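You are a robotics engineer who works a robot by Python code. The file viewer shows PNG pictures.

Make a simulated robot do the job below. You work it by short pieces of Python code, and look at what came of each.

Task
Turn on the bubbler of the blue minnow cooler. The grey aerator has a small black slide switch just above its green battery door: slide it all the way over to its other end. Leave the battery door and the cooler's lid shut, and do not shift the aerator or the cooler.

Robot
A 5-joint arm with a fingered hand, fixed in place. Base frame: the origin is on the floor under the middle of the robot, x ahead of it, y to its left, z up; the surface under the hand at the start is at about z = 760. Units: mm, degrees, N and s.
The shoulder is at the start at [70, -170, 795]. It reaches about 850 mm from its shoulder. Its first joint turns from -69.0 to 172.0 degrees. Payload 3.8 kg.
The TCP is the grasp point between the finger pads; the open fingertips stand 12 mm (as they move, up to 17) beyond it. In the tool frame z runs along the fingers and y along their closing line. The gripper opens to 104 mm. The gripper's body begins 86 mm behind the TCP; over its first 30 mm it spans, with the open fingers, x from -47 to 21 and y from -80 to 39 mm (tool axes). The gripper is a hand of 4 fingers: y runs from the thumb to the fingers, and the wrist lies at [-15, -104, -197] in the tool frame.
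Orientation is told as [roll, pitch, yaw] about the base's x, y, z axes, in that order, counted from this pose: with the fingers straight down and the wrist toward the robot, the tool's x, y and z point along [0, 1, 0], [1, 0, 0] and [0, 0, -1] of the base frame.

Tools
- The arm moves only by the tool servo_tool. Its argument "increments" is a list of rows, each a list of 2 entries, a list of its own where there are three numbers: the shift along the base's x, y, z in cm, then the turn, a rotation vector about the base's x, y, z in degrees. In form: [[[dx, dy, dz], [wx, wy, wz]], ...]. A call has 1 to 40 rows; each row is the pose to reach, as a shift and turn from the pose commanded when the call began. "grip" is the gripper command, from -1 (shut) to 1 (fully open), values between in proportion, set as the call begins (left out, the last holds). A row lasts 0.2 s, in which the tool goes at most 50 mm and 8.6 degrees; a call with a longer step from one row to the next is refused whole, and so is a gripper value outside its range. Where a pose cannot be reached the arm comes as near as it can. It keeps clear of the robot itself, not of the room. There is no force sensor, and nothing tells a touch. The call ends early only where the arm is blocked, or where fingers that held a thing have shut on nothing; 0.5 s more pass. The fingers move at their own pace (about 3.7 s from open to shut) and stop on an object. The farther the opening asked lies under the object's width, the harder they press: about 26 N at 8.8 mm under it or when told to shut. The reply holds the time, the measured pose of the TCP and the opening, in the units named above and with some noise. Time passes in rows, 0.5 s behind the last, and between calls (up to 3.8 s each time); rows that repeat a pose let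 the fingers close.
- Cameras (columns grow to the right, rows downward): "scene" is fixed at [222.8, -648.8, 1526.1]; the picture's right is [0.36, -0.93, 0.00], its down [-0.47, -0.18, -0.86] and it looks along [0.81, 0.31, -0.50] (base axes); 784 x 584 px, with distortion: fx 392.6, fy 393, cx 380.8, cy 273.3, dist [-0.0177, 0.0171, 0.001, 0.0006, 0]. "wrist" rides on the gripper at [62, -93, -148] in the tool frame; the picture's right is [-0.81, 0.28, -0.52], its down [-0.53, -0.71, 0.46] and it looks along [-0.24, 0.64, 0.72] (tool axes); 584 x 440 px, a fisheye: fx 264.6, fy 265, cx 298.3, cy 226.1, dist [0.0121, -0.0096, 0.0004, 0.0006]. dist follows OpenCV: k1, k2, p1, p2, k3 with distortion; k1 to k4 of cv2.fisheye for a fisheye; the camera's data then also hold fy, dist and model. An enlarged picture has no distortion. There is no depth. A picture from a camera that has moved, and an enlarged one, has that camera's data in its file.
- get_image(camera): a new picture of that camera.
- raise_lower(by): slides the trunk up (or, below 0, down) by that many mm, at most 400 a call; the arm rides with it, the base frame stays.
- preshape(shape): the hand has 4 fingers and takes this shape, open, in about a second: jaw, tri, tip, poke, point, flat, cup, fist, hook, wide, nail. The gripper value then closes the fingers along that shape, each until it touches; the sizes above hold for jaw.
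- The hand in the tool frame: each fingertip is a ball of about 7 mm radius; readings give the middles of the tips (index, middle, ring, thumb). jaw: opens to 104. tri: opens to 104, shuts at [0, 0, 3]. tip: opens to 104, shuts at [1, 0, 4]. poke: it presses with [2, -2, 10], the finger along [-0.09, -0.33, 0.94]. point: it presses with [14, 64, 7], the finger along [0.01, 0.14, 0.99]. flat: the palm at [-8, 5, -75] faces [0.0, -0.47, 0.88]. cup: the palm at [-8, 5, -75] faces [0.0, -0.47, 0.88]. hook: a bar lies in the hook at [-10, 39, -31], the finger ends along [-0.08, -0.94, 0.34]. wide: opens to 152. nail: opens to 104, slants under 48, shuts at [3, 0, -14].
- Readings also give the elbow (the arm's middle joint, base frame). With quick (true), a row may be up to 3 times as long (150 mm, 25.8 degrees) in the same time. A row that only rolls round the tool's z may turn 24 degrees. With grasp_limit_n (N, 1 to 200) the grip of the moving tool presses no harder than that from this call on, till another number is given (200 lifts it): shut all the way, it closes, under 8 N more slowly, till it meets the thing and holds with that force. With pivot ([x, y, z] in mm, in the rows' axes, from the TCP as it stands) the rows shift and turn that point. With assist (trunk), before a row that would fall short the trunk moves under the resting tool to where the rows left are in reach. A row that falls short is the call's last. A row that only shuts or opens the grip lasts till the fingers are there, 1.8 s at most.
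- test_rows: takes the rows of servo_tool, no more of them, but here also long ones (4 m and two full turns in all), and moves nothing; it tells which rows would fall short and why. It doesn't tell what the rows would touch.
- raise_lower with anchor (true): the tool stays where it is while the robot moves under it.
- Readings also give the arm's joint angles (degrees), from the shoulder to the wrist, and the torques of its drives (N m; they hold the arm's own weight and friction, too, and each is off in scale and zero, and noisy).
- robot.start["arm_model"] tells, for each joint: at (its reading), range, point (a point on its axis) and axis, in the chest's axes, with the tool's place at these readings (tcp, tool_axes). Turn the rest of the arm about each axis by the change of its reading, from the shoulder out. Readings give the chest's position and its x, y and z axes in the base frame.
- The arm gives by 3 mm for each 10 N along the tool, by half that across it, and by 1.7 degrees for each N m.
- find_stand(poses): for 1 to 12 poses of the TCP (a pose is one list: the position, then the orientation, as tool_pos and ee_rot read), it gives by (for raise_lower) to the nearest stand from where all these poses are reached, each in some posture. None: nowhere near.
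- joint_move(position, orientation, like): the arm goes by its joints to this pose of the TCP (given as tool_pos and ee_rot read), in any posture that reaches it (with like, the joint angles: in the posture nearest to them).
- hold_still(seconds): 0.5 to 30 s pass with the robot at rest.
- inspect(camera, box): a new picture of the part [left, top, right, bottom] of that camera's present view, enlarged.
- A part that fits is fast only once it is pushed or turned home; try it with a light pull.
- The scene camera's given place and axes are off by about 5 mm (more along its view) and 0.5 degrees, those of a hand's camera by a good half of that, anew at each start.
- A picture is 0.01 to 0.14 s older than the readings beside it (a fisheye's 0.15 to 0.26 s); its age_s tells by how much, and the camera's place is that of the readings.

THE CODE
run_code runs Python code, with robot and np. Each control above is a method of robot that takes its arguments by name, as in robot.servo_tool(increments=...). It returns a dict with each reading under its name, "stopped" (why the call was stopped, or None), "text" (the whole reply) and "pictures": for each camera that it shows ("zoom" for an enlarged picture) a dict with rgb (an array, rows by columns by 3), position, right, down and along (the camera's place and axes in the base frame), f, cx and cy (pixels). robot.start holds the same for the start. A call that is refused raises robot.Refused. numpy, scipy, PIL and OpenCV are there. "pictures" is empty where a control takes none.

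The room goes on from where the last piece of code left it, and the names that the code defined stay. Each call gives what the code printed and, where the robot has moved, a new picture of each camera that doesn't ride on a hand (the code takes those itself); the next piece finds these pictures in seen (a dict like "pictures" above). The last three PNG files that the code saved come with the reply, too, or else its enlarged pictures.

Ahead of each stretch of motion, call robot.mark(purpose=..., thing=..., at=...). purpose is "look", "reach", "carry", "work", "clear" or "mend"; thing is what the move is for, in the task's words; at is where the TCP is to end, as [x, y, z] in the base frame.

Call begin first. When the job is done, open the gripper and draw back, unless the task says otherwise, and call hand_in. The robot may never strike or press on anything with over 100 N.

Request:
begin()

```text
The code runs in /workdir/runs/start0.
time_s: 0.0
tool_pos: [586.9, -117.7, 1060.6]
ee_rot: [0.0, 0.0, 0.0]
finger_gap: 103.6
shape: jaw
fingertips: [[5.9, 57.4, 2.5], [-11.4, 59.5, 4.0], [-27.9, 59.4, 0.0], [0.6, -59.2, 1.7]]
joint angles: [126.8, -3.4, 0.0, 25.3, 0.0, -115.1, 3.4]
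joint torques: [14.54, 1.71, 0.29, 2.99, -0.02, 0.62, 0.27]
elbow: [325.7, -146.5, 1020.6]
trunk travel left (down, up): [-247.0, 693.0]
chest position: [1.1, 0.1, 795.2]
chest axes: [[1.0, 0.0002, 0.0], [-0.0002, 1.0, 0.0001], [0.0, -0.0001, 1.0]]
at 0 s; pictures: scene
```

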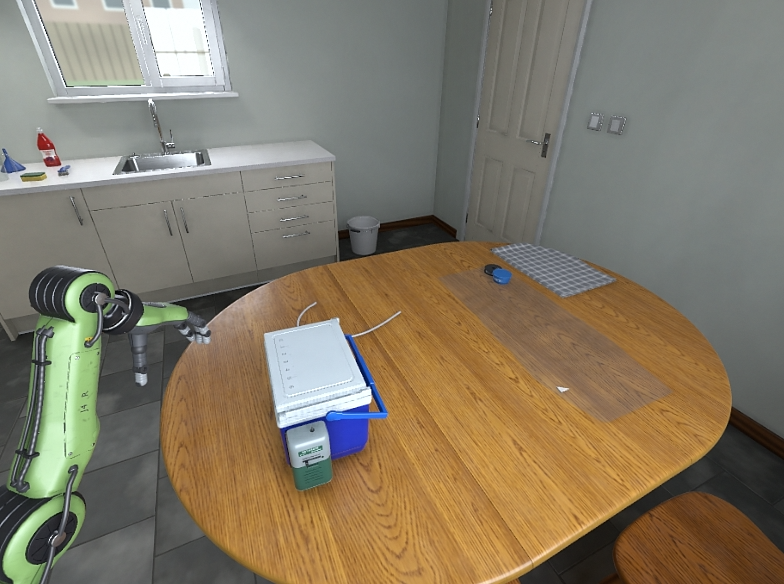

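```python
import json
from PIL import Image
print({k:v for k,v in robot.start.items() if k!='pictures'})
z=robot.inspect(camera="scene", box=[260,400,360,500])
Image.fromarray(z['pictures']['zoom']['rgb']).save('z1.png')
z1=z['pictures']['zoom']
print({k:v for k,v in z1.items() if k!='rgb'}, z1['rgb'].shape)
z=robot.inspect(camera="scene", box=[220,290,440,510])
z2=z['pictures']['zoom']
Image.fromarray(z2['rgb']).save('z2.png')
w=robot.get_image(camera="wrist")
w0=w['pictures']['wrist']
print({k:v for k,v in w0.items() if k!='rgb'})
Image.fromarray(w0['rgb']).save('w0.png')
```

```text
{'stopped': None, 'text': 'time_s: 0.0\ntool_pos: [586.9, -117.7, 1060.6]\nee_rot: [0.0, 0.0, 0.0]\nfinger_gap: 103.6\nshape: jaw\nfingertips: [[5.9, 57.4, 2.5], [-11.4, 59.5, 4.0], [-27.9, 59.4, 0.0], [0.6, -59.2, 1.7]]\njoint angles: [126.8, -3.4, 0.0, 25.3, 0.0, -115.1, 3.4]\njoint torques: [14.54, 1.71, 0.29, 2.99, -0.02, 0.62, 0.27]\nelbow: [325.7, -146.5, 1020.6]\ntrunk travel left (down, up): [-247.0, 693.0]\nchest position: [1.1, 0.1, 795.2]\nchest axes: [[1.0, 0.0002, 0.0], [-0.0002, 1.0, 0.0001], [0.0, -0.0001, 1.0]]', 'time_s': 0.0, 'tool_pos': [586.9, -117.7, 1060.6], 'ee_rot': [0.0, 0.0, 0.0], 'finger_gap': 103.6, 'shape': 'jaw', 'fingertips': [[5.9, 57.4, 2.5], [-11.4, 59.5, 4.0], [-27.9, 59.4, 0.0], [0.6, -59.2, 1.7]], 'joint angles': [126.8, -3.4, 0.0, 25.3, 0.0, -115.1, 3.4], 'joint torques': [14.54, 1.71, 0.29, 2.99, -0.02, 0.62, 0.27], 'elbow': [325.7, -146.5, 1020.6], 'trunk travel left (down, up)': [-247.0, 693.0], 'chest position': [1.1, 0.1, 795.2], 'chest axes': [[1.0, 0.0002, 0.0], [-0.0002, 1.0, 0.0001], [0.0, -0.0001, 1.0]], 'arm_model': {'at': [126.83, -3.4, 0.0, 25.25, 0.0, -115.09, 3.4], 'range': [[-66.0, 170.0], [-23.0, 147.0], [0.0, 0.0], [2.0, 144.0], [0.0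, 0.0], [-115.0, 115.0], [-172.0, 172.0]], 'point': [[70.0, -100.3, 0.1], [70.0, -169.5, 0.1], [151.3, -163.4, 61.0], [323.5, -149.3, 227.0], [392.0, -143.7, 293.1], [482.0, -133.3, 463.3], [515.1, -133.3, 419.4]], 'axis': [[0.0, -1.0, 0.0001], [0.5994, -0.0001, -0.8004], [0.0, 0.0, 0.0], [0.0475, -0.9982, 0.0357], [0.0, 0.0, 0.0], [0.0475, -0.9982, 0.0357], [0.6018, 0.0001, -0.7987]], 'slides': [False, False, False, False, False, False, False], 'tcp': [586.4, -118.3, 266.0], 'tool_axes': [[-0.0002, 1.0, 0.0], [1.0, 0.0002, 0.0], [0.0, 0.0, -1.0]]}}
{'position': array([ 222.8, -648.8, 1526.1]), 'right': array([ 0.364 , -0.9314,  0.    ]), 'down': array([-0.4682, -0.183 , -0.8645]), 'along': array([ 0.8052,  0.3147, -0.5027]), 'f': 2286.9, 'cx': 806.2, 'cy': -738.2, 'age_s': 0.101} (585, 784, 3)
{'position': array([ 493.2,  -57.1, 1208.7]), 'right': array([ 0.2736, -0.8111,  0.5171]), 'down': array([-0.7141, -0.5314, -0.4557]), 'along': array([ 0.6445, -0.2446, -0.7245]), 'f': 264.6, 'cx': 298.3, 'cy': 226.1, 'fy': 265.0, 'dist': array([ 0.0121, -0.0096,  0.0004,  0.0006]), 'model': 'fisheye', 'age_s': 0.176}
at 0 s; pictures: z1.png, z2.png, w0.png
```

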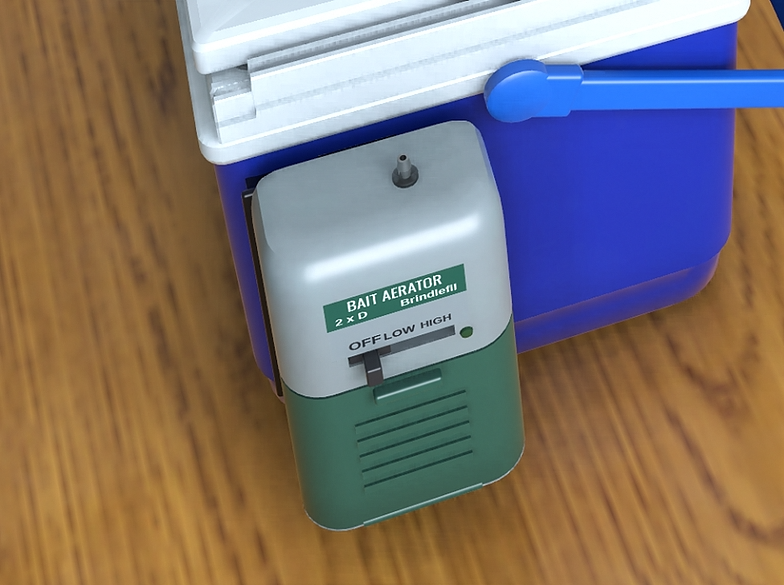

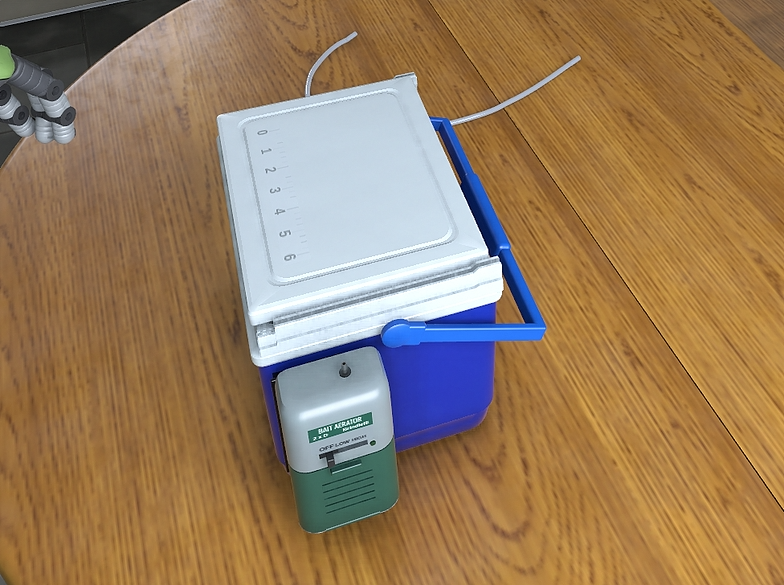

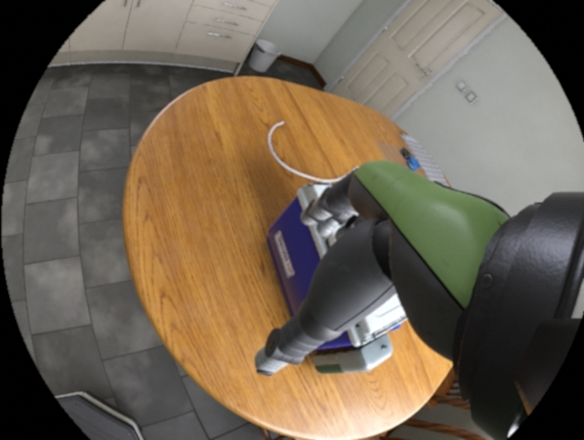

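```python
z=robot.inspect(camera="scene", box=[295,445,335,475])
z3=z['pictures']['zoom']
Image.fromarray(z3['rgb']).save('z3.png')
print({k:v for k,v in z3.items() if k!='rgb'}, z3['rgb'].shape)
print({k:v for k,v in z2.items() if k!='rgb'}, z2['rgb'].shape)
z=robot.inspect(camera="wrist", box=[290,300,420,400])
z4=z['pictures']['zoom']
Image.fromarray(z4['rgb']).save('z4.png')
print({k:v for k,v in z4.items() if k!='rgb'}, z4['rgb'].shape)
z=robot.inspect(camera="scene", box=[0,240,260,435])
z5=z['pictures']['zoom']
Image.fromarray(z5['rgb']).save('z5.png')
```

```text
{'position': array([ 222.8, -648.8, 1526.1]), 'right': array([ 0.364 , -0.9314,  0.    ]), 'down': array([-0.4682, -0.183 , -0.8645]), 'along': array([ 0.8052,  0.3147, -0.5027]), 'f': 5850.5, 'cx': 1376.4, 'cy': -2492.8, 'age_s': 0.101} (585, 784, 3)
{'position': array([ 222.8, -648.8, 1526.1]), 'right': array([ 0.364 , -0.9314,  0.    ]), 'down': array([-0.4682, -0.183 , -0.8645]), 'along': array([ 0.8052,  0.3147, -0.5027]), 'f': 1041.0, 'cx': 527.5, 'cy': -44.2, 'age_s': 0.101} (585, 784, 3)
{'position': array([ 493.2,  -57.1, 1208.7]), 'right': array([ 0.2736, -0.8111,  0.5171]), 'down': array([-0.7141, -0.5314, -0.4557]), 'along': array([ 0.6445, -0.2446, -0.7245]), 'f': 933.5, 'cx': 34.3, 'cy': -233.8, 'age_s': 0.176} (584, 584, 3)
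at 0 s; pictures: z3.png, z4.png, z5.png
```

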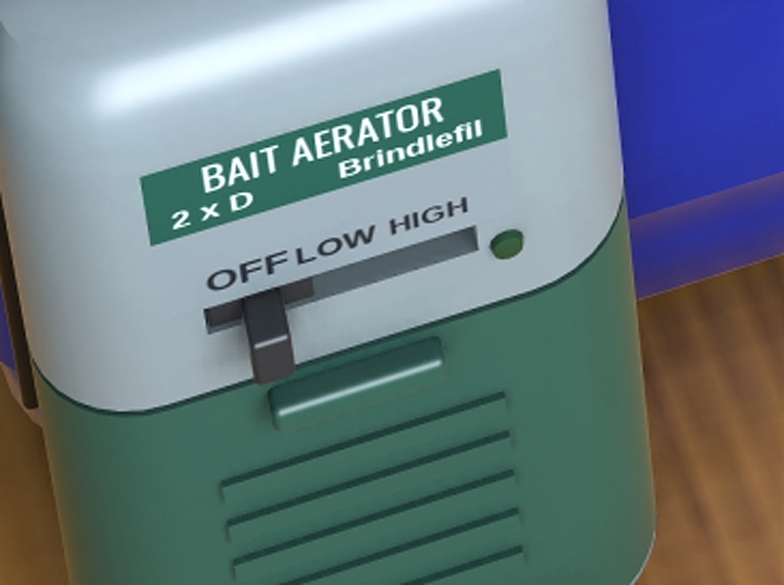

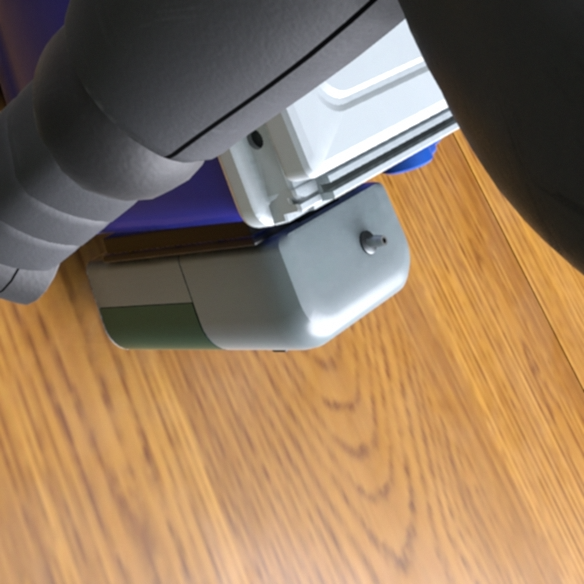

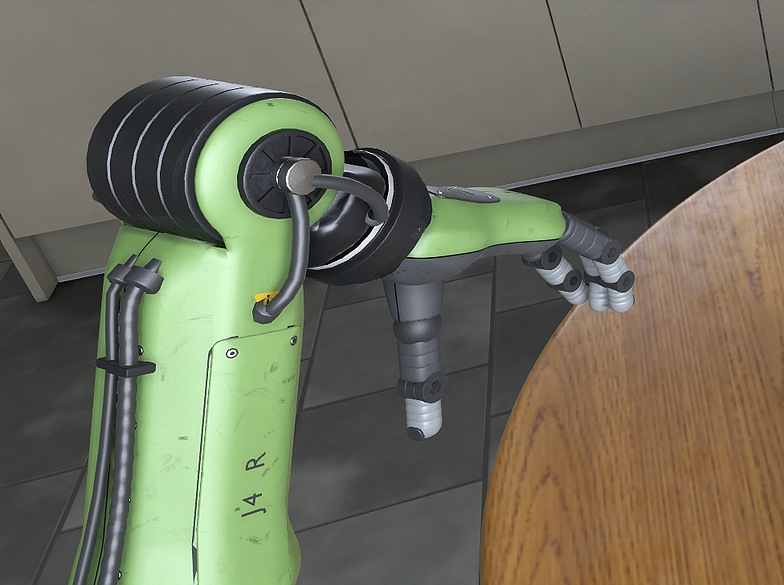

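```python
np.set_printoptions(precision=2,suppress=True)
def ray(p,u,v):
    d=p['along']+p['right']*(u-p['cx'])/p['f']+p['down']*(v-p['cy'])/p.get('fy',p['f'])
    return np.array(p['position'],float), d/np.linalg.norm(d)
def tri(*rs):
    A=np.zeros((3,3));b=np.zeros(3)
    for o,d in rs:
        M=np.eye(3)-np.outer(d,d);A+=M;b+=M@o
    X=np.linalg.solve(A,b)
    return X,[np.linalg.norm(np.cross(X-o,d)) for o,d in rs]
def atz(r,z):
    o,d=r;return o+d*(z-o[2])/d[2]
def atplane(r,P,n):
    o,d=r;return o+d*((P-o)@n)/(d@n)
def proj(p,X):
    v=np.array(X)-p['position'];
    return np.array([p['cx']+p['f']*(v@p['right'])/(v@p['along']),p['cy']+p['f']*(v@p['down'])/(v@p['along'])])
print('nozzle tip',tri(ray(z1,403,157),ray(z4,383,241)))
print('nozzle base',tri(ray(z1,405,177),ray(z4,368,243)))
print('lid corner',tri(ray(z1,197,48),ray(z4,310,176)))
print('knob',tri(ray(z3,270,342),ray(z4,282,351)))
for uv in [(365,524),(483,486),(320,527),(520,460)]:
    print(uv,atz(ray(z1,*uv),760))
# horizontal line directions
for a,b,p in [((141,177),(500,69),z3),((151,246),(507,136),z3),((204,310),(476,226),z3),((207,334),(479,250),z3),((250,60),(540,-20),z1),((365,524),(483,486),z1)]:
    A=atz(ray(p,*a),850);B=atz(ray(p,*b),850);d=B-A
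    print(A,B,np.linalg.norm(d),np.degrees(np.arctan2(d[1],d[0])))
```

```text
nozzle tip (array([ 628.69, -356.83,  925.26]), [np.float64(6.251704452515346), np.float64(6.251704452515091)])
nozzle base (array([ 628.35, -357.22,  917.04]), [np.float64(6.718040769444161), np.float64(6.718040769444219)])
lid corner (array([ 621.71, -289.88,  954.33]), [np.float64(6.3977248766282395), np.float64(6.397724876628371)])
knob (array([ 592.23, -362.12,  869.46]), [np.float64(5.69056075246779), np.float64(5.690560752467834)])
(365, 524) [ 595.41 -341.22  760.  ]
(483, 486) [ 622.03 -372.37  760.  ]
(320, 527) [ 588.9  -327.46  760.  ]
(520, 460) [ 635.12 -379.94  760.  ]
[ 610.64 -326.38  850.  ] [ 641.44 -361.79  850.  ] 46.9306100829556 -48.997460161976576
[ 602.64 -332.79  850.  ] [ 633.05 -367.42  850.  ] 46.0834939585646 -48.706733675242404
[ 597.37 -343.75  850.  ] [ 620.19 -369.97  850.  ] 34.75674522510276 -48.97023726468908
[ 594.66 -345.83  850.  ] [ 617.35 -371.97  850.  ] 34.61806993943507 -49.047467807573504
[ 687.79 -247.6   850.  ] [ 760.57 -329.48  850.  ] 109.54997345114968 -48.36947780260545
[ 551.63 -377.36  850.  ] [ 575.13 -404.84  850.  ] 36.158205962010484 -49.47889754645145
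at 0 s; pictures: none, as the robot has not moved
```

```python
from scipy.spatial.transform import Rotation as Rot
from scipy.optimize import least_squares
am=robot.start['arm_model']
AT=np.array(am['at']);PT=np.array(am['point']);AX=np.array(am['axis']);RG=np.array(am['range'])
R0=np.array([[0,1,0],[1,0,0],[0,0,-1.]]).T
TA=np.array(am['tool_axes']).T
chest=np.array(robot.start['chest position'])
act=[0,1,3,5,6]
def fk(q,ch=None,full=False):
    ch=chest if ch is None else ch
    R=np.eye(3);t=np.zeros(3);pts=[]
    for i in range(7):
        pts.append(R@PT[i]+t+ch)
        if i in act:
            Ri=Rot.from_rotvec(AX[i]/np.linalg.norm(AX[i])*np.radians(q[i]-AT[i])).as_matrix()
            t=t+R@(PT[i]-Ri@PT[i]);R=R@Ri
    p=R@np.array(am['tcp'])+t+ch;Rt=R@TA
    return (p,Rt,np.array(pts)) if full else (p,Rt)
def rpy(R): return Rot.from_matrix(R@R0.T).as_euler('xyz',degrees=True)
def Rof(e): return Rot.from_euler('xyz',e,degrees=True).as_matrix()@R0
print(fk(AT))
az=np.radians(-49);s=np.array([np.cos(az),np.sin(az),0]);n=np.array([s[1],-s[0],0]);up=np.array([0,0,1.])
print(s,n)
# knob geometry
Ktop=atz(ray(z3,270,342),868)
print('knob outer top',Ktop)
for uv in [(250,346),(290,334),(243,297),(281,286)]:
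    X=atz(ray(z3,*uv),868)-Ktop;print(uv,X@s,X@n)
for uv in [(255,384),(294,375)]:
    X=atplane(ray(z3,*uv),Ktop,n)-Ktop;print(uv,X@s,X[2])
# projected fingertips
p0=np.array(robot.start['tool_pos']);
for f in robot.start['fingertips']:
    X=p0+R0@np.array(f);print(X,proj(z5,X))
shapes={'poke':(np.array([2,-2,10.]),np.array([-0.09,-0.33,0.94])),'point':(np.array([14,64,7.]),np.array([0.01,0.14,0.99]))}
def q7(x):
    q=np.zeros(7);q[act]=x;return q
rng=np.random.default_rng(0)
K=np.array([595,-355,865.])
for name,(tp,fd) in shapes.items():
  for dz in [0,100,200,300,400]:
    for el in [0,25,45]:
        want=-n*np.cos(np.radians(el))-up*np.sin(np.radians(el))
        ch=chest+[0,0,dz]
        sols=[]
        for k in range(12):
            x0=rng.uniform(RG[act,0],RG[act,1])
            def res(x):
                p,R=fk(q7(x),ch);return np.r_[(p+R@tp-K),50*(R@fd/np.linalg.norm(fd)-want)]
            r=least_squares(res,x0,bounds=(RG[act,0],RG[act,1]))
            if r.cost<5 and not any(np.abs(r.x-y).max()<3 for y in sols):
                sols.append(r.x);p,R,pts=fk(q7(r.x),ch,True)
                print(name,dz,el,round(r.cost,1),r.x.round(0),'rpy',rpy(R).round(0),'elbow',pts[3].round(0),'wrist',pts[5].round(0),'y',R[:,1])
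```

```text
0.29 -0.22  0.93]
poke 0 25 0.0 [ 16.  76. 116. -26. 127.] rpy [ 79. -40. -54.] elbow [ 122. -498.  722.] wrist [ 373. -402.  817.] y [ 0.45 -0.61  0.65]
poke 0 25 1.6 [  -7.  120.  124.  -49. -172.] rpy [ 76. -18. -64.] elbow [ 121. -464.  960.] wrist [ 364. -349.  864.] y [ 0.42 -0.85  0.31]
poke 0 45 0.0 [  1. 110. 114. -21. 148.] rpy [ 52. -39. -37.] elbow [  98. -488.  912.] wrist [ 370. -405.  888.] y [ 0.62 -0.46  0.63]
poke 100 0 0.0 [32. 39. 61. 71. 72.] rpy [-174.  -71. -140.] elbow [ 234. -384.  687.] wrist [ 499. -488.  701.] y [-0.25 -0.21  0.94]
poke 100 0 0.0 [ 12.  56. 126. -54. 150.] rpy [ 94.   4. -68.] elbow [ 138. -450.  714.] wrist [ 365. -334.  841.] y [ 0.37 -0.93 -0.07]
poke 100 0 0.0 [ -22.  122.  126.  -53. -129.] rpy [ 88.  19. -69.] elbow [ 167. -456. 1052.] wrist [ 365. -334.  888.] y [ 0.33 -0.88 -0.33]
poke 100 25 0.0 [  8.  68. 123. -42. 129.] rpy [ 76. -24. -60.] elbow [ 118. -483.  771.] wrist [ 364. -365.  854.] y [ 0.46 -0.79  0.41]
poke 100 25 0.0 [16. 57. 87. 35. 86.] rpy [ 70. -75. -30.] elbow [ 150. -454.  726.] wrist [ 428. -491.  780.] y [ 0.23 -0.13  0.97]
poke 100 25 0.0 [ -20.  122.  126.  -55. -162.] rpy [ 72.  -8. -66.] elbow [ 160. -457. 1054.] wrist [ 366. -336.  899.] y [ 0.39 -0.91  0.14]
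poke 100 45 0.0 [  4.  80. 108.  -3. 110.] rpy [ 47. -50. -21.] elbow [ 105. -504.  840.] wrist [ 383. -448.  869.] y [ 0.6  -0.23  0.77]
poke 100 45 0.0 [-14. 116. 123. -43. 165.] rpy [ 54. -26. -51.] elbow [ 135. -475. 1032.] wrist [ 369. -360.  917.] y [ 0.57 -0.69  0.44]
poke 100 45 3.1 [  50.   30.  119. -115.   81.] rpy [ 47.  -2. -78.] elbow [ 315. -337.  726.] wrist [ 413. -283.  988.] y [ 0.2  -0.98  0.04]
poke 100 45 0.0 [  2.  84. 113. -16. 118.] rpy [ 51. -44. -31.] elbow [ 102. -507.  860.] wrist [ 374. -423.  879.] y [ 0.62 -0.37  0.69]
poke 200 0 0.0 [  4.  50. 122. -52. 153.] rpy [ 90.  15. -69.] elbow [ 114. -429.  779.] wrist [ 364. -333.  875.] y [ 0.35 -0.9  -0.26]
poke 200 0 0.0 [-37. 133.  81.  52. -64.] rpy [ -39.   64. -180.] elbow [ 236. -418. 1161.] wrist [ 484. -471. 1033.] y [-0.44 -0.   -0.9 ]
poke 200 0 0.0 [29. 33. 48. 81. 70.] rpy [ 166.  -70. -120.] elbow [ 233. -356.  761.] wrist [ 486. -472.  698.] y [-0.18 -0.3   0.94]
poke 200 0 0.0 [ -34.  124.  122.  -44. -114.] rpy [ 81.  35. -73.] elbow [ 203. -449. 1138.] wrist [ 375. -345.  937.] y [ 0.24 -0.78 -0.58]
poke 200 25 0.0 [  4.  53. 122. -51. 124.] rpy [ 73. -11. -65.] elbow [ 116. -442.  796.] wrist [ 365. -341.  890.] y [ 0.41 -0.89  0.19]
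poke 200 25 0.0 [10. 49. 80. 42. 79.] rpy [ 74. -71. -35.] elbow [ 141. -425.  780.] wrist [ 420. -482.  781.] y [ 0.26 -0.18  0.95]
poke 200 25 0.0 [ -37.  131.  124.  -60. -141.] rpy [ 68.   2. -72.] elbow [ 230. -425. 1154.] wrist [ 375. -323.  931.] y [ 0.32 -0.95 -0.04]
poke 200 45 0.0 [ -0.  66. 102.   4.  94.] rpy [ 46. -51. -20.] elbow [ 100. -479.  856.] wrist [ 384. -450.  869.] y [ 0.6  -0.22  0.77]
poke 200 45 0.0 [ -1.  67. 114. -23. 106.] rpy [ 53. -37. -39.] elbow [  98. -482.  862.] wrist [ 369. -399.  891.] y [ 0.62 -0.5   0.61]
poke 200 45 0.0 [ -35.  130.  124.  -57. -168.] rpy [ 53. -16. -61.] elbow [ 219. -429. 1159.] wrist [ 379. -328.  945.] y [ 0.47 -0.84  0.27]
poke 200 45 0.0 [  38.   29.  117. -113.   92.] rpy [ 43.   6. -84.] elbow [ 279. -332.  780.] wrist [ 433. -284. 1015.] y [ 0.1  -0.99 -0.11]
poke 300 0 0.0 [31. 27. 26. 91. 72.] rpy [138. -63. -95.] elbow [ 254. -323.  852.] wrist [ 461. -444.  698.] y [-0.04 -0.46  0.89]
poke 300 0 0.0 [ -1.  42. 114. -45. 151.] rpy [ 87.  23. -70.] elbow [  95. -395.  841.] wrist [ 367. -336.  901.] y [ 0.31 -0.86 -0.4 ]
poke 300 0 0.0 [-45. 130.  95.  18. -79.] rpy [   7.   71. -138.] elbow [ 247. -429. 1229.] wrist [ 450. -431. 1029.] y [-0.24 -0.22 -0.94]
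poke 300 0 0.0 [-44. 128. 109. -14. -93.] rpy [ 57.  60. -91.] elbow [ 240. -436. 1225.] wrist [ 411. -386. 1002.] y [-0.01 -0.49 -0.87]
poke 300 25 0.0 [ 7. 40. 72. 45. 76.] rpy [ 78. -63. -43.] elbow [ 134. -386.  840.] wrist [ 404. -460.  786.] y [ 0.34 -0.31  0.89]
poke 300 25 0.0 [  3.  41. 117. -57. 122.] rpy [ 68.   3. -72.] elbow [ 115. -390.  839.] wrist [ 376. -323.  933.] y [ 0.31 -0.95 -0.05]
poke 300 25 0.0 [ -55.  140.  118.  -61. -121.] rpy [ 64.  11. -76.] elbow [ 302. -385. 1222.] wrist [ 386. -317.  958.] y [ 0.23 -0.95 -0.18]
poke 300 45 0.0 [ 17.  32. 118. -87.  97.] rpy [ 47.  -0. -77.] elbow [ 186. -348.  829.] wrist [ 412. -293.  993.] y [ 0.23 -0.97  0.  ]
poke 300 45 0.0 [-3. 52. 99.  1. 86.] rpy [ 51. -44. -30.] elbow [  90. -436.  884.] wrist [ 374. -424.  878.] y [ 0.62 -0.36  0.7 ]
poke 300 45 0.0 [  0.  46. 115. -42.  97.] rpy [ 54. -23. -54.] elbow [ 102. -415.  861.] wrist [ 371. -349.  926.] y [ 0.54 -0.75  0.39]
poke 400 0 0.0 [ -3.  33. 102. -34. 147.] rpy [ 84.  29. -71.] elbow [  85. -355.  910.] wrist [ 370. -339.  918.] y [ 0.28 -0.83 -0.49]
poke 400 25 0.0 [ 8. 31. 59. 48. 74.] rpy [ 79. -52. -49.] elbow [ 140. -344.  911.] wrist [ 387. -432.  798.] y [ 0.41 -0.46  0.79]
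poke 400 25 0.0 [  3.  31. 108. -59. 123.] rpy [ 62.  15. -79.] elbow [ 117. -345.  907.] wrist [ 393. -315.  972.] y [ 0.18 -0.95 -0.26]
poke 400 45 0.0 [-3. 39. 89.  4. 77.] rpy [ 53. -39. -37.] elbow [  88. -382.  929.] wrist [ 369. -403.  889.] y [ 0.62 -0.47  0.62]
point 0 0 0.0 [16. 63. 91. 31. 93.] rpy [ 62. -73. -20.] elbow [ 142. -473.  657.] wrist [ 418. -496.  725.] y [ 0.27 -0.1   0.96]
point 0 0 0.0 [ -5. 127.  87.  48. -69.] rpy [155.  81.  17.] elbow [ 118. -440.  997.] wrist [ 401. -476. 1001.] y [ 0.15  0.04 -0.99]
point 0 25 0.0 [  4.  92.  95.  27. 111.] rpy [ 28. -52.  10.] elbow [ 100. -509.  812.] wrist [ 384. -514.  834.] y [0.6  0.1  0.79]
point 0 25 0.0 [-19. 147.  66.  71. -59.] rpy [  -2.   73. -140.] elbow [ 194. -354. 1054.] wrist [ 466. -432. 1085.] y [-0.22 -0.18 -0.96]
point 0 45 0.0 [ -4. 114.  88.  37. 118.] rpy [ 12. -35.  23.] elbow [ 111. -480.  930.] wrist [ 393. -518.  926.] y [0.75 0.32 0.58]
point 100 0 0.0 [10. 55. 85. 39. 84.] rpy [ 65. -71. -23.] elbow [ 134. -447.  708.] wrist [ 415. -492.  725.] y [ 0.3  -0.13  0.95]
point 100 0 0.0 [-12. 119.  90.  44. -72.] rpy [-148.   81.   73.] elbow [ 135. -466. 1050.] wrist [ 415. -492. 1005.] y [ 0.05  0.16 -0.99]
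point 100 25 0.0 [-2. 82. 94. 28. 99.] rpy [ 28. -52.  10.] elbow [  99. -505.  846.] wrist [ 384. -514.  834.] y [0.6  0.1  0.79]
point 100 25 0.0 [-25. 141.  74.  62. -57.] rpy [ -28.   71. -169.] elbow [ 208. -382. 1124.] wrist [ 483. -448. 1088.] y [-0.32 -0.06 -0.94]
point 100 45 0.0 [-11. 104.  91.  32. 105.] rpy [ 11. -36.  25.] elbow [ 116. -498.  972.] wrist [ 396. -521.  926.] y [0.74 0.34 0.58]
point 200 0 0.0 [ 3. 47. 82. 40. 87.] rpy [ 76. -58. -34.] elbow [ 115. -416.  764.] wrist [ 393. -468.  732.] y [ 0.44 -0.29  0.85]
point 200 0 0.0 [-20. 111.  96.  34. -85.] rpy [-169.   82.   53.] elbow [ 142. -485. 1102.] wrist [ 409. -486. 1004.] y [ 0.09  0.11 -0.99]
point 200 25 0.0 [-9. 72. 97. 20. 98.] rpy [ 42. -44.  -7.] elbow [  83. -492.  886.] wrist [ 365. -487.  842.] y [ 0.71 -0.09  0.7 ]
point 200 25 0.0 [-31. 136.  82.  50. -62.] rpy [ -31.   70. -173.] elbow [ 223. -404. 1190.] wrist [ 485. -451. 1088.] y [-0.34 -0.04 -0.94]
point 200 45 0.0 [-18.  95.  98.  19. 104.] rpy [ 20. -33.  12.] elbow [ 109. -508. 1015.] wrist [ 380. -499.  928.] y [0.83 0.17 0.54]
point 300 0 0.0 [ -4.  40.  83.  31. 101.] rpy [ 84. -33. -39.] elbow [  84. -387.  833.] wrist [ 358. -427.  767.] y [ 0.65 -0.53  0.54]
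point 300 0 0.0 [-13.  53. 107.  -1. 147.] rpy [ 90.   7. -41.] elbow [  52. -439.  888.] wrist [ 332. -397.  855.] y [ 0.75 -0.65 -0.12]
point 300 45 1.6 [-36. 116. 118. -23. 172.] rpy [ 43.   3. -38.] elbow [ 181. -476. 1196.] wrist [ 368. -380. 1003.] y [ 0.78 -0.62 -0.05]
point 300 45 3.4 [-48. 147.  75.  51. -55.] rpy [ -19.   54. -164.] elbow [ 304. -354. 1262.] wrist [ 545. -410. 1121.] y [-0.57 -0.16 -0.8 ]
point 400 45 3.7 [-56. 147.  86.  25. -75.] rpy [   4.   56. -132.] elbow [ 324. -354. 1329.] wrist [ 514. -380. 1117.] y [-0.37 -0.42 -0.83]
at 0 s; pictures: none, as the robot has not moved
```

```python
print('knob outer top',Ktop)
for uv in [(250,346),(290,334),(243,297),(281,286)]:
    X=atz(ray(z3,*uv),868)-Ktop;print(uv,round(X@s,1),round(X@n,1))
for uv in [(255,384),(294,375)]:
    X=atplane(ray(z3,*uv),Ktop,n)-Ktop;print(uv,round(X@s,1),round(X[2],1))
for f in robot.start['fingertips']:
    X=p0+R0@np.array(f);print(X,proj(z5,X))
tp=np.array([14,63,0.]);fd=np.array([0.01,0.14,0.99])
K=np.array([592,-355,864.])
SC=z1['position'];sd=(SC-K)/np.linalg.norm(SC-K)
def ik2(P,q2,qr,tp=tp,ch=None,x0=(40,100,-70)):
    def res(x):
        p,R=fk(q7([x[0],q2,x[1],x[2],qr]),ch);return p+R@tp-P
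    r=least_squares(res,x0,bounds=(RG[[0,3,5],0],RG[[0,3,5],1]))
    return q7([r.x[0],q2,r.x[1],r.x[2],qr]),r.cost
for dz in [0,150]:
 for q2 in [20,30,40,50,60,70,80]:
  for qr in [0,30,60,90]:
    q,c=ik2(K,q2,qr,ch=chest+[0,0,dz])
    if c<1:
        p,R,pts=fk(q,chest+[0,0,dz],True)
        print(dz,q[act].round(0),'rpy',rpy(R).round(0),'m',-n@R,'s',s@R,'scene',sd@R,'wr',pts[5].round(0))
```

```text
knob outer top [ 586.63 -361.61  868.  ]
(250, 346) -2.4 -0.3
(290, 334) 2.5 -0.2
(243, 297) -2.0 -7.1
(281, 286) 2.6 -7.0
(255, 384) -2.5 -7.0
(294, 375) 2.2 -7.6
[ 644.3 -111.8 1058.1] [596.61 272.44]
[ 646.4 -129.1 1056.6] [621.12 278.64]
[ 646.3 -145.6 1060.6] [640.45 279.79]
[ 527.7 -117.1 1058.9] [447.7  397.24]
0 [  54.   30.  130. -111.    0.] rpy [-22. -37. -11.] m [0.87 0.49 0.05] s [-0.39  0.63  0.67] scene [-0.74  0.19 -0.65] wr [ 356. -260.  918.]
0 [  50.   30.  132. -109.   30.] rpy [ 14. -39. -40.] m [0.93 0.13 0.34] s [-0.31  0.76  0.57] scene [-0.38  0.42 -0.82] wr [ 354. -256.  900.]
0 [  46.   30.  133. -103.   60.] rpy [ 46. -31. -62.] m [ 0.75 -0.19  0.63] s [-0.2   0.84  0.5 ] scene [ 0.08  0.51 -0.86] wr [ 353. -253.  878.]
0 [ 41.  30. 134. -96.  90.] rpy [ 72. -14. -73.] m [ 0.38 -0.39  0.84] s [-0.09  0.89  0.45] scene [ 0.53  0.4  -0.74] wr [ 354. -250.  856.]
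0 [ 38.  40. 135. -87.   0.] rpy [-47. -46.  10.] m [0.8  0.6  0.05] s [-0.32  0.36  0.88] scene [-0.87  0.23 -0.44] wr [ 345. -273.  853.]
0 [ 36.  40. 135. -86.  30.] rpy [ -3. -55. -23.] m [0.91 0.25 0.32] s [-0.4   0.52  0.75] scene [-0.54  0.5  -0.67] wr [ 346. -272.  843.]
0 [ 33.  40. 135. -83.  60.] rpy [ 42. -47. -55.] m [ 0.79 -0.08  0.61] s [-0.4   0.68  0.61] scene [-0.08  0.62 -0.78] wr [ 348. -272.  828.]
0 [ 30.  40. 135. -76.  90.] rpy [ 71. -29. -69.] m [ 0.46 -0.3   0.84] s [-0.33  0.82  0.47] scene [ 0.41  0.55 -0.72] wr [ 350. -273.  813.]
0 [ 29.  50. 135. -72.   0.] rpy [-66. -43.  27.] m [0.7  0.71 0.05] s [-0.24  0.18  0.95] scene [-0.95  0.14 -0.29] wr [ 342. -293.  827.]
0 [ 27.  50. 135. -72.  30.] rpy [-26. -59.  -0.] m [0.87 0.39 0.29] s [-0.43  0.34  0.84] scene [-0.68  0.46 -0.57] wr [ 343. -293.  819.]
0 [ 25.  50. 134. -69.  60.] rpy [ 30. -57. -43.] m [0.82 0.06 0.57] s [-0.51  0.53  0.67] scene [-0.25  0.64 -0.73] wr [ 345. -294.  807.]
0 [ 23.  50. 134. -64.  90.] rpy [ 66. -41. -63.] m [ 0.54 -0.19  0.82] s [-0.48  0.73  0.49] scene [ 0.26  0.62 -0.74] wr [ 348. -296.  795.]
0 [ 23.  60. 133. -61.   0.] rpy [-79. -36.  38.] m [0.58 0.81 0.06] s [-0.15  0.04  0.99] scene [-0.98  0.01 -0.18] wr [ 339. -313.  819.]
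0 [ 22.  60. 133. -62.  30.] rpy [-48. -56.  21.] m [0.81 0.53 0.26] s [-0.41  0.2   0.89] scene [-0.8   0.36 -0.48] wr [ 340. -314.  812.]
0 [ 19.  60. 133. -60.  60.] rpy [  9. -63. -22.] m [0.82 0.2  0.53] s [-0.56  0.41  0.72] scene [-0.41  0.6  -0.69] wr [ 342. -316.  802.]
0 [ 17.  60. 132. -56.  90.] rpy [ 56. -50. -55.] m [ 0.62 -0.06  0.79] s [-0.58  0.64  0.5 ] scene [ 0.09  0.64 -0.76] wr [ 345. -318.  791.]
0 [ 18.  70. 132. -53.   0.] rpy [-88. -27.  44.] m [0.45 0.89 0.08] s [-0.06 -0.05  1.  ] scene [-0.98 -0.15 -0.1 ] wr [ 336. -331.  821.]
0 [ 17.  70. 132. -55.  30.] rpy [-63. -49.  34.] m [0.72 0.65 0.23] s [-0.37  0.08  0.92] scene [-0.88  0.23 -0.41] wr [ 337. -331.  815.]
0 [ 15.  70. 131. -54.  60.] rpy [-16. -63.   1.] m [0.81 0.35 0.48] s [-0.58  0.3   0.76] scene [-0.55  0.51 -0.66] wr [ 339. -333.  806.]
0 [ 13.  70. 131. -51.  90.] rpy [ 41. -56. -42.] m [0.68 0.07 0.73] s [-0.64  0.55  0.54] scene [-0.08  0.62 -0.78] wr [ 341. -335.  796.]
0 [ 14.  80. 131. -48.   0.] rpy [-94. -17.  48.] m [0.3  0.95 0.1 ] s [ 0.03 -0.11  0.99] scene [-0.95 -0.31 -0.03] wr [ 334. -343.  831.]
0 [ 13.  80. 131. -50.  30.] rpy [-72. -40.  41.] m [0.61 0.77 0.21] s [-0.31 -0.    0.95] scene [-0.94  0.08 -0.34] wr [ 335. -343.  825.]
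0 [ 11.  80. 131. -50.  60.] rpy [-36. -58.  18.] m [0.77 0.49 0.41] s [-0.56  0.2   0.8 ] scene [-0.68  0.4  -0.61] wr [ 336. -344.  817.]
0 [  9.  80. 130. -48.  90.] rpy [ 22. -59. -25.] m [0.72 0.2  0.66] s [-0.67  0.47  0.58] scene [-0.24  0.57 -0.78] wr [ 338. -346.  808.]
150 [  37.   30.  129. -110.    0.] rpy [-25. -21.  -9.] m [ 0.8   0.59 -0.12] s [-0.46  0.72  0.52] scene [-0.77 -0.07 -0.63] wr [ 380. -260.  981.]
150 [  34.   30.  131. -108.   30.] rpy [  2. -26. -33.] m [0.96 0.25 0.16] s [-0.29  0.86  0.42] scene [-0.52  0.2  -0.83] wr [ 373. -257.  965.]
150 [  29.   30.  133. -103.   60.] rpy [ 31. -22. -55.] m [ 0.87 -0.1   0.48] s [-0.1   0.92  0.38] scene [-0.12  0.34 -0.93] wr [ 366. -253.  944.]
150 [ 25.  30. 134. -95.  90.] rpy [ 56.  -9. -69.] m [ 0.57 -0.34  0.75] s [0.07 0.93 0.37] scene [ 0.34  0.3  -0.89] wr [ 361. -251.  923.]
150 [ 21.  40. 134. -86.   0.] rpy [-44. -30.   8.] m [ 0.68  0.73 -0.07] s [-0.42  0.47  0.77] scene [-0.87 -0.03 -0.49] wr [ 352. -274.  922.]
150 [ 19.  40. 135. -86.  30.] rpy [-11. -39. -17.] m [0.89 0.41 0.17] s [-0.42  0.65  0.63] scene [-0.63  0.26 -0.74] wr [ 350. -273.  912.]
150 [ 16.  40. 135. -82.  60.] rpy [ 25. -37. -44.] m [0.88 0.07 0.48] s [-0.33  0.8   0.5 ] scene [-0.22  0.42 -0.88] wr [ 347. -273.  897.]
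150 [ 13.  40. 134. -76.  90.] rpy [ 55. -23. -62.] m [ 0.63 -0.2   0.75] s [-0.18  0.9   0.39] scene [ 0.26  0.41 -0.88] wr [ 345. -274.  882.]
150 [ 13.  50. 134. -71.   0.] rpy [-58. -28.  22.] m [ 0.55  0.84 -0.03] s [-0.37  0.28  0.88] scene [-0.92 -0.11 -0.38] wr [ 341. -294.  899.]
150 [ 11.  50. 134. -71.  30.] rpy [-26. -43.   0.] m [0.81 0.56 0.17] s [-0.48  0.48  0.73] scene [-0.73  0.22 -0.65] wr [ 340. -295.  890.]
150 [  9.  50. 134. -69.  60.] rpy [ 14. -44. -30.] m [0.86 0.23 0.45] s [-0.47  0.68  0.56] scene [-0.35  0.42 -0.84] wr [ 339. -296.  878.]
150 [  6.  50. 133. -63.  90.] rpy [ 49. -32. -53.] m [ 0.68 -0.06  0.73] s [-0.36  0.84  0.4 ] scene [ 0.13  0.45 -0.88] wr [ 338. -298.  866.]
150 [  7.  60. 133. -60.   0.] rpy [-69. -22.  33.] m [0.4  0.92 0.01] s [-0.31  0.13  0.94] scene [-0.93 -0.22 -0.3 ] wr [ 336. -315.  891.]
150 [  5.  60. 133. -61.  30.] rpy [-41. -40.  15.] m [0.71 0.69 0.16] s [-0.5   0.33  0.8 ] scene [-0.8   0.12 -0.59] wr [ 335. -316.  884.]
150 [  3.  60. 132. -59.  60.] rpy [ -0. -48. -14.] m [0.83 0.38 0.41] s [-0.56  0.56  0.61] scene [-0.47  0.36 -0.8 ] wr [ 335. -317.  874.]
150 [  1.  60. 132. -55.  90.] rpy [ 39. -39. -42.] m [0.72 0.09 0.69] s [-0.49  0.77  0.41] scene [-0.01  0.44 -0.9 ] wr [ 334. -320.  863.]
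150 [  2.  70. 132. -52.   0.] rpy [-76. -15.  41.] m [0.25 0.97 0.05] s [-0.24  0.01  0.97] scene [-0.9  -0.35 -0.24] wr [ 334. -333.  895.]
150 [  1.  70. 131. -54.  30.] rpy [-52. -35.  27.] m [0.58 0.8  0.15] s [-0.49  0.2   0.85] scene [-0.85 -0.01 -0.53] wr [ 334. -333.  888.]
150 [ -1.  70. 131. -53.  60.] rpy [-16. -46.   1.] m [0.77 0.53 0.36] s [-0.61  0.44  0.65] scene [-0.58  0.27 -0.77] wr [ 333. -335.  879.]
150 [ -3.  70. 130. -50.  90.] rpy [ 27. -43. -30.] m [0.74 0.24 0.62] s [-0.58  0.69  0.43] scene [-0.15  0.4  -0.9 ] wr [ 332. -337.  869.]
150 [ -2.  80. 130. -47.   0.] rpy [-82.  -6.  46.] m [0.09 0.99 0.1 ] s [-0.15 -0.08  0.98] scene [-0.85 -0.49 -0.2 ] wr [ 335. -346.  905.]
150 [ -3.  80. 130. -49.  30.] rpy [-60. -27.  35.] m [0.44 0.89 0.14] s [-0.46  0.09  0.88] scene [-0.87 -0.15 -0.47] wr [ 334. -346.  899.]
150 [ -5.  80. 130. -49.  60.] rpy [-29. -42.  14.] m [0.69 0.66 0.3 ] s [-0.63  0.34  0.7 ] scene [-0.67  0.16 -0.72] wr [ 333. -347.  890.]
150 [ -7.  80. 130. -47.  90.] rpy [ 12. -44. -17.] m [0.75 0.38 0.54] s [-0.64  0.61  0.46] scene [-0.29  0.33 -0.9 ] wr [ 332. -348.  882.]
at 0 s; pictures: none, as the robot has not moved
```

```python
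import cv2
def mark(p,Xs,name,r=None):
    im=p['rgb'].copy()
    for X in Xs:
        u=proj(p,X);d=(np.array(X)-p['position'])@p['along']
        cv2.circle(im,(int(round(u[0])),int(round(u[1]))),2,(255,0,0),-1)
        if r: cv2.circle(im,(int(round(u[0])),int(round(u[1]))),int(r*p['f']/d),(255,0,0),1)
    Image.fromarray(im).save(name)
tips0=[p0+R0@np.array(f) for f in robot.start['fingertips']]
za=robot.inspect(camera="scene", box=[120,305,230,395])['pictures']['zoom']
mark(za,tips0,'a.png',7)
zb=robot.inspect(camera="wrist", box=[270,170,370,270])['pictures']['zoom']
mark(zb,tips0,'b.png',7)
zc=robot.inspect(camera="wrist", box=[230,320,320,400])['pictures']['zoom']
mark(zc,tips0,'c.png',7)
for p in (za,zb,zc): print(p['f'],[proj(p,X) for X in tips0])
def ik3(P,q6,qr,tp=tp,ch=None,x0=(10,70,110)):
    def res(x):
        p,R=fk(q7([x[0],x[1],x[2],q6,qr]),ch);return p+R@tp-P
    r=least_squares(res,x0,bounds=(RG[[0,1,3],0],RG[[0,1,3],1]))
    return q7([r.x[0],r.x[1],r.x[2],q6,qr]),r.cost
for dz in [0,150]:
 for q6 in [-30,-15,0,15,30,45]:
  for qr in [75,90,105,120,135]:
    q,c=ik3(K,q6,qr,ch=chest+[0,0,dz])
    if c<1:
        p,R,pts=fk(q,chest+[0,0,dz],True)
        print(dz,q[act].round(0),'rpy',rpy(R).round(0),'m',-n@R,'s',s@R,'scene',sd@R,'wr',pts[5].round(0))
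```

```text
2542.5 [array([545.23, 167.46]), array([598.36, 180.91]), array([640.27, 183.39]), array([222.37, 438.05])]
1491.6 [array([215.84, 259.27]), array([305.34, 316.47]), array([405.74, 362.51]), array([ -35.81, 1102.92])]
1398.5 [array([ 491.32, -583.01]), array([ 575.23, -529.38]), array([ 669.37, -486.22]), array([255.38, 207.98])]
0 [ -2. 113.  91.  30.  75.] rpy [-39. -31.  60.] m [0.05 0.81 0.58] s [-0.84 -0.28  0.46] scene [-0.45 -0.04 -0.89] wr [ 389. -506.  925.]
0 [ -1. 110.  91.  30.  90.] rpy [-21. -39.  47.] m [0.13 0.77 0.63] s [-0.95 -0.08  0.29] scene [-0.27  0.07 -0.96] wr [ 388. -510.  909.]
0 [ 16.  61.  92.  30. 105.] rpy [ 82. -63. -32.] m [-0.12  0.13  0.98] s [-0.88  0.44 -0.16] scene [ 0.46  0.63 -0.62] wr [ 421. -483.  715.]
0 [ 15.  61.  93.  30. 120.] rpy [ 91. -51. -32.] m [-0.24  0.19  0.95] s [-0.73  0.61 -0.31] scene [ 0.68  0.51 -0.54] wr [ 419. -479.  714.]
0 [ 14.  63.  94.  30. 135.] rpy [ 97. -39. -28.] m [-0.33  0.27  0.9 ] s [-0.55  0.73 -0.42] scene [ 0.83  0.34 -0.44] wr [ 415. -478.  718.]
0 [26. 46. 79. 45. 75.] rpy [ 150.  -80. -110.] m [ 0.01 -0.15  0.99] s [-1.    0.08  0.02] scene [ 0.09  0.89 -0.45] wr [ 471. -475.  667.]
0 [26. 45. 80. 45. 90.] rpy [125. -70. -74.] m [-0.2  -0.14  0.97] s [-0.94  0.3  -0.15] scene [ 0.36  0.84 -0.4 ] wr [ 473. -465.  660.]
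0 [ 25.  44.  81.  45. 105.] rpy [121. -60. -58.] m [-0.39 -0.08  0.92] s [-0.81  0.5  -0.3 ] scene [ 0.6   0.74 -0.31] wr [ 474. -458.  656.]
0 [ 25.  44.  82.  45. 120.] rpy [121. -50. -47.] m [-0.55  0.03  0.84] s [-0.63  0.65 -0.43] scene [ 0.78  0.59 -0.2 ] wr [ 473. -452.  654.]
0 [ 24.  44.  83.  45. 135.] rpy [123. -40. -37.] m [-0.65  0.17  0.74] s [-0.41  0.75 -0.53] scene [ 0.91  0.41 -0.07] wr [ 469. -449.  655.]
150 [ 1. 62. 91. 30. 75.] rpy [ 22. -66.   9.] m [0.19 0.34 0.92] s [-0.97  0.21  0.12] scene [ 0.04  0.54 -0.84] wr [ 388. -492.  779.]
150 [ 1. 60. 91. 30. 90.] rpy [ 53. -59. -14.] m [0.09 0.3  0.95] s [-0.9   0.42 -0.04] scene [ 0.31  0.51 -0.8 ] wr [ 387. -485.  770.]
150 [  0.  59.  92.  30. 105.] rpy [ 71. -48. -24.] m [-0.01  0.29  0.96] s [-0.77  0.61 -0.19] scene [ 0.54  0.42 -0.73] wr [ 386. -479.  764.]
150 [ -0.  59.  93.  30. 120.] rpy [ 83. -36. -26.] m [-0.11  0.31  0.94] s [-0.59  0.75 -0.31] scene [ 0.73  0.28 -0.62] wr [ 384. -475.  763.]
150 [ -1.  61.  94.  30. 135.] rpy [ 91. -24. -25.] m [-0.18  0.37  0.91] s [-0.37  0.84 -0.41] scene [ 0.85  0.1  -0.51] wr [ 381. -473.  767.]
150 [10. 46. 79. 45. 75.] rpy [ 77. -74. -39.] m [0.05 0.05 1.  ] s [-0.96  0.28  0.03] scene [ 0.22  0.75 -0.63] wr [ 420. -472.  708.]
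150 [10. 44. 79. 45. 90.] rpy [ 92. -61. -43.] m [-0.12  0.05  0.99] s [-0.87  0.48 -0.13] scene [ 0.49  0.67 -0.56] wr [ 421. -463.  700.]
150 [  9.  43.  80.  45. 105.] rpy [100. -49. -41.] m [-0.28  0.09  0.96] s [-0.71  0.66 -0.26] scene [ 0.71  0.54 -0.45] wr [ 420. -455.  696.]
150 [  9.  43.  82.  45. 120.] rpy [107. -37. -37.] m [-0.41  0.17  0.9 ] s [-0.5   0.78 -0.37] scene [ 0.87  0.37 -0.32] wr [ 418. -449.  694.]
150 [  8.  43.  83.  45. 135.] rpy [113. -26. -31.] m [-0.5   0.28  0.82] s [-0.26  0.85 -0.45] scene [ 0.97  0.18 -0.17] wr [ 415. -447.  696.]
at 0 s; pictures: a.png, b.png, c.png
```

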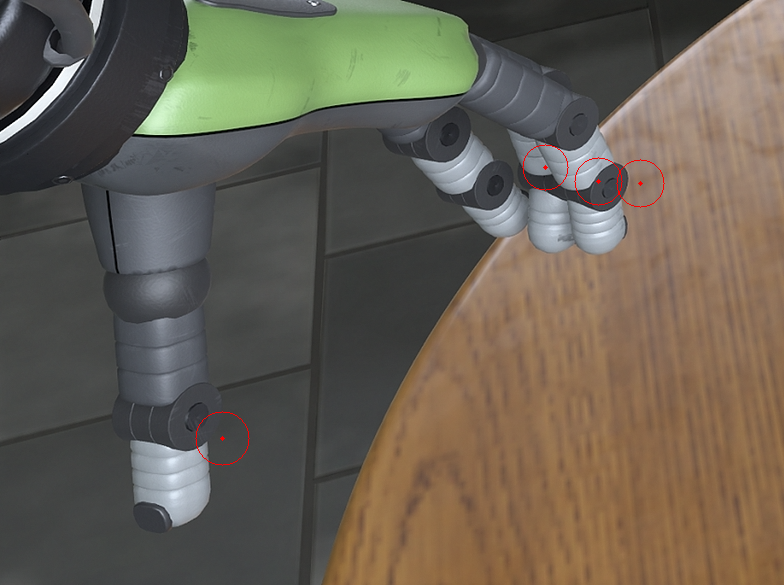

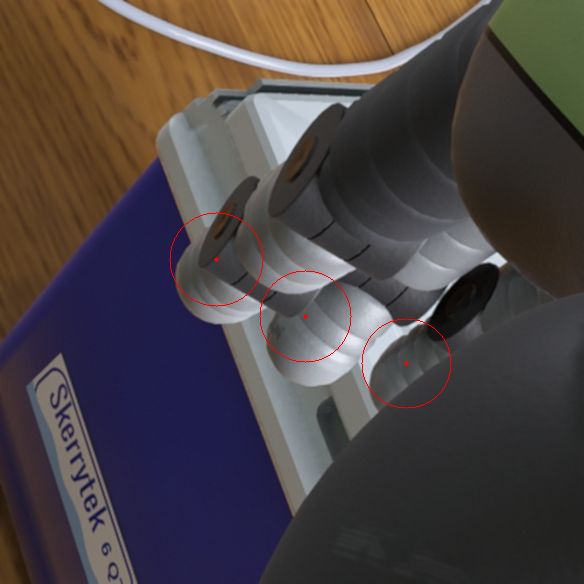

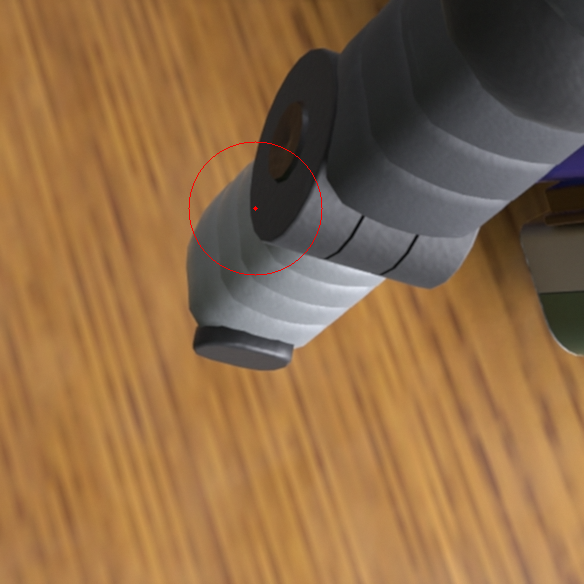

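```python
def corr(p,c):
    # c: translation (cam axes, mm), rotation (cam axes, deg)
    B=np.array([p['right'],p['down'],p['along']]).T
    B2=B@Rot.from_rotvec(np.radians(c[3:6])).as_matrix()
    q=dict(p);q['position']=p['position']+B@c[:3];q['right'],q['down'],q['along']=B2.T
    return q
# observations: (cam, picture, point name or xyz, uv, sigma px)
obs=[('s',za,tips0[0],(502,213),3),('s',za,tips0[1],(552,228),3),('s',za,tips0[2],(598,229),3),('s',za,tips0[3],(170,492),8),
     ('w',zb,tips0[0],(223,277),5),('w',zb,tips0[1],(314,339),5),('w',zb,tips0[2],(416,388),7),('w',zc,tips0[3],(262,268),15),
     ('s',z1,'ntip',(403,157),1.5),('w',z4,'ntip',(383,241),1.5),('s',z1,'nbase',(405,176),2),('w',z4,'nbase',(368,243),2),
     ('s',z1,'lid',(197,48),4),('w',z4,'lid',(310,176),3)]
def ba(obs,init,extra=None):
    names=list(init)
    x0=np.r_[np.zeros(12),np.concatenate([init[k] for k in names])]
    def res(x):
        c={'s':x[:6],'w':x[6:12]};P={k:x[12+3*i:15+3*i] for i,k in enumerate(names)}
        r=[x[:6]/[5,5,8,.5,.5,.5],x[6:12]/[3,3,4,.3,.3,.3]]
        for cam,p,X,uv,sg in obs:
            X=P[X] if isinstance(X,str) else X
            r.append((proj(corr(p,c[cam]),X)-uv)/sg)
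        if extra: r.append(extra(c,P))
        return np.concatenate(r)
    r=least_squares(res,x0);x=r.x
    cov=np.linalg.inv(r.jac.T@r.jac);sdv=np.sqrt(np.diag(cov))
    return x[:6],x[6:12],{k:x[12+3*i:15+3*i] for i,k in enumerate(names)},r.fun,sdv
init={'ntip':[628,-357,925],'nbase':[628,-357,917],'lid':[621,-290,954]}
cs,cw,P,fun,sdv=ba(obs,init)
print(cs,cw,P,fun,sdv,sep='\n')
Z3=corr(z3,cs);Z1=corr(z1,cs)
Ktop,e=tri(ray(Z3,270,340),ray(corr(z4,cw),284,351));print(Ktop,e)
for a,b,p in [((141,177),(500,69),Z3),((151,246),(507,136),Z3),((204,310),(476,226),Z3),((207,334),(479,250),Z3)]:
    A=atz(ray(p,*a),850);B=atz(ray(p,*b),850);d=B-A
    print(np.degrees(np.arctan2(d[1],d[0])))
F=Ktop-7*n
for nm,uv in [('slotTL',(204,310)),('slotBL',(207,334)),('slotTR',(476,226)),('slotBR',(479,250)),('plateTR',(312,277)),('tabL',(268,392)),('tabR',(440,337)),('led',(507,243))]:
    X=atplane(ray(Z3,*uv),F,n)-Ktop;print(nm,round(X@s,1),round(X[2],1))
for nm,uv in [('bottom',(425,505)),('top',(390,245))]:
    X=atplane(ray(Z1,*uv),F,n);print(nm,X)
for uv in [(180,510),(200,535),(235,563),(270,582)]:
    sc=dict(robot.start['pictures']['scene']);print(atz(ray(corr(sc,cs),*uv),760))
```

```text
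[ 2.97 -3.93  4.12  0.55  0.5   0.18]
[-0.86 -2.85  3.92  0.09 -0.01 -0.  ]
{'ntip': array([ 640.04, -358.01,  924.54]), 'nbase': array([ 639.73, -358.22,  916.39]), 'lid': array([ 633.12, -290.77,  953.75])}
[ 0.59 -0.79  0.51  1.09  0.99  0.36 -0.29 -0.95  0.98  0.32 -0.04 -0.01
 -0.4   0.12  0.89 -0.4  -0.32  0.1  -0.12  0.01  0.02  0.64 -0.01 -0.23
  0.01 -0.48 -0.21 -0.58 -0.07  0.15  0.13 -0.17  0.11 -0.23 -0.2   0.28
 -0.05  0.12  0.07 -0.09]
[4.2  4.06 6.12 0.3  0.29 0.29 1.1  1.1  2.09 0.27 0.27 0.26 1.67 1.75
 2.14 1.73 1.81 2.27 1.57 1.57 2.03]
[ 603.25 -362.79  869.92] [np.float64(0.5577523012536321), np.float64(0.5577523012535627)]
-49.31272895240061
-49.024369972163655
-49.2940059500385
-49.37307591665603
slotTL -6.5 0.4
slotBL -6.6 -4.2
slotTR 27.5 0.2
slotBR 27.6 -4.5
plateTR 6.9 0.3
tabL -0.3 -18.9
tabR 21.5 -18.8
led 31.1 -4.9
bottom [ 615.73 -366.49  783.15]
top [ 615.73 -366.48  916.38]
[ 494.85 -137.54  760.  ]
[ 473.14 -205.94  760.  ]
[ 459.05 -294.89  760.  ]
[ 456.99 -367.38  760.  ]
at 0 s; pictures: none, as the robot has not moved
```

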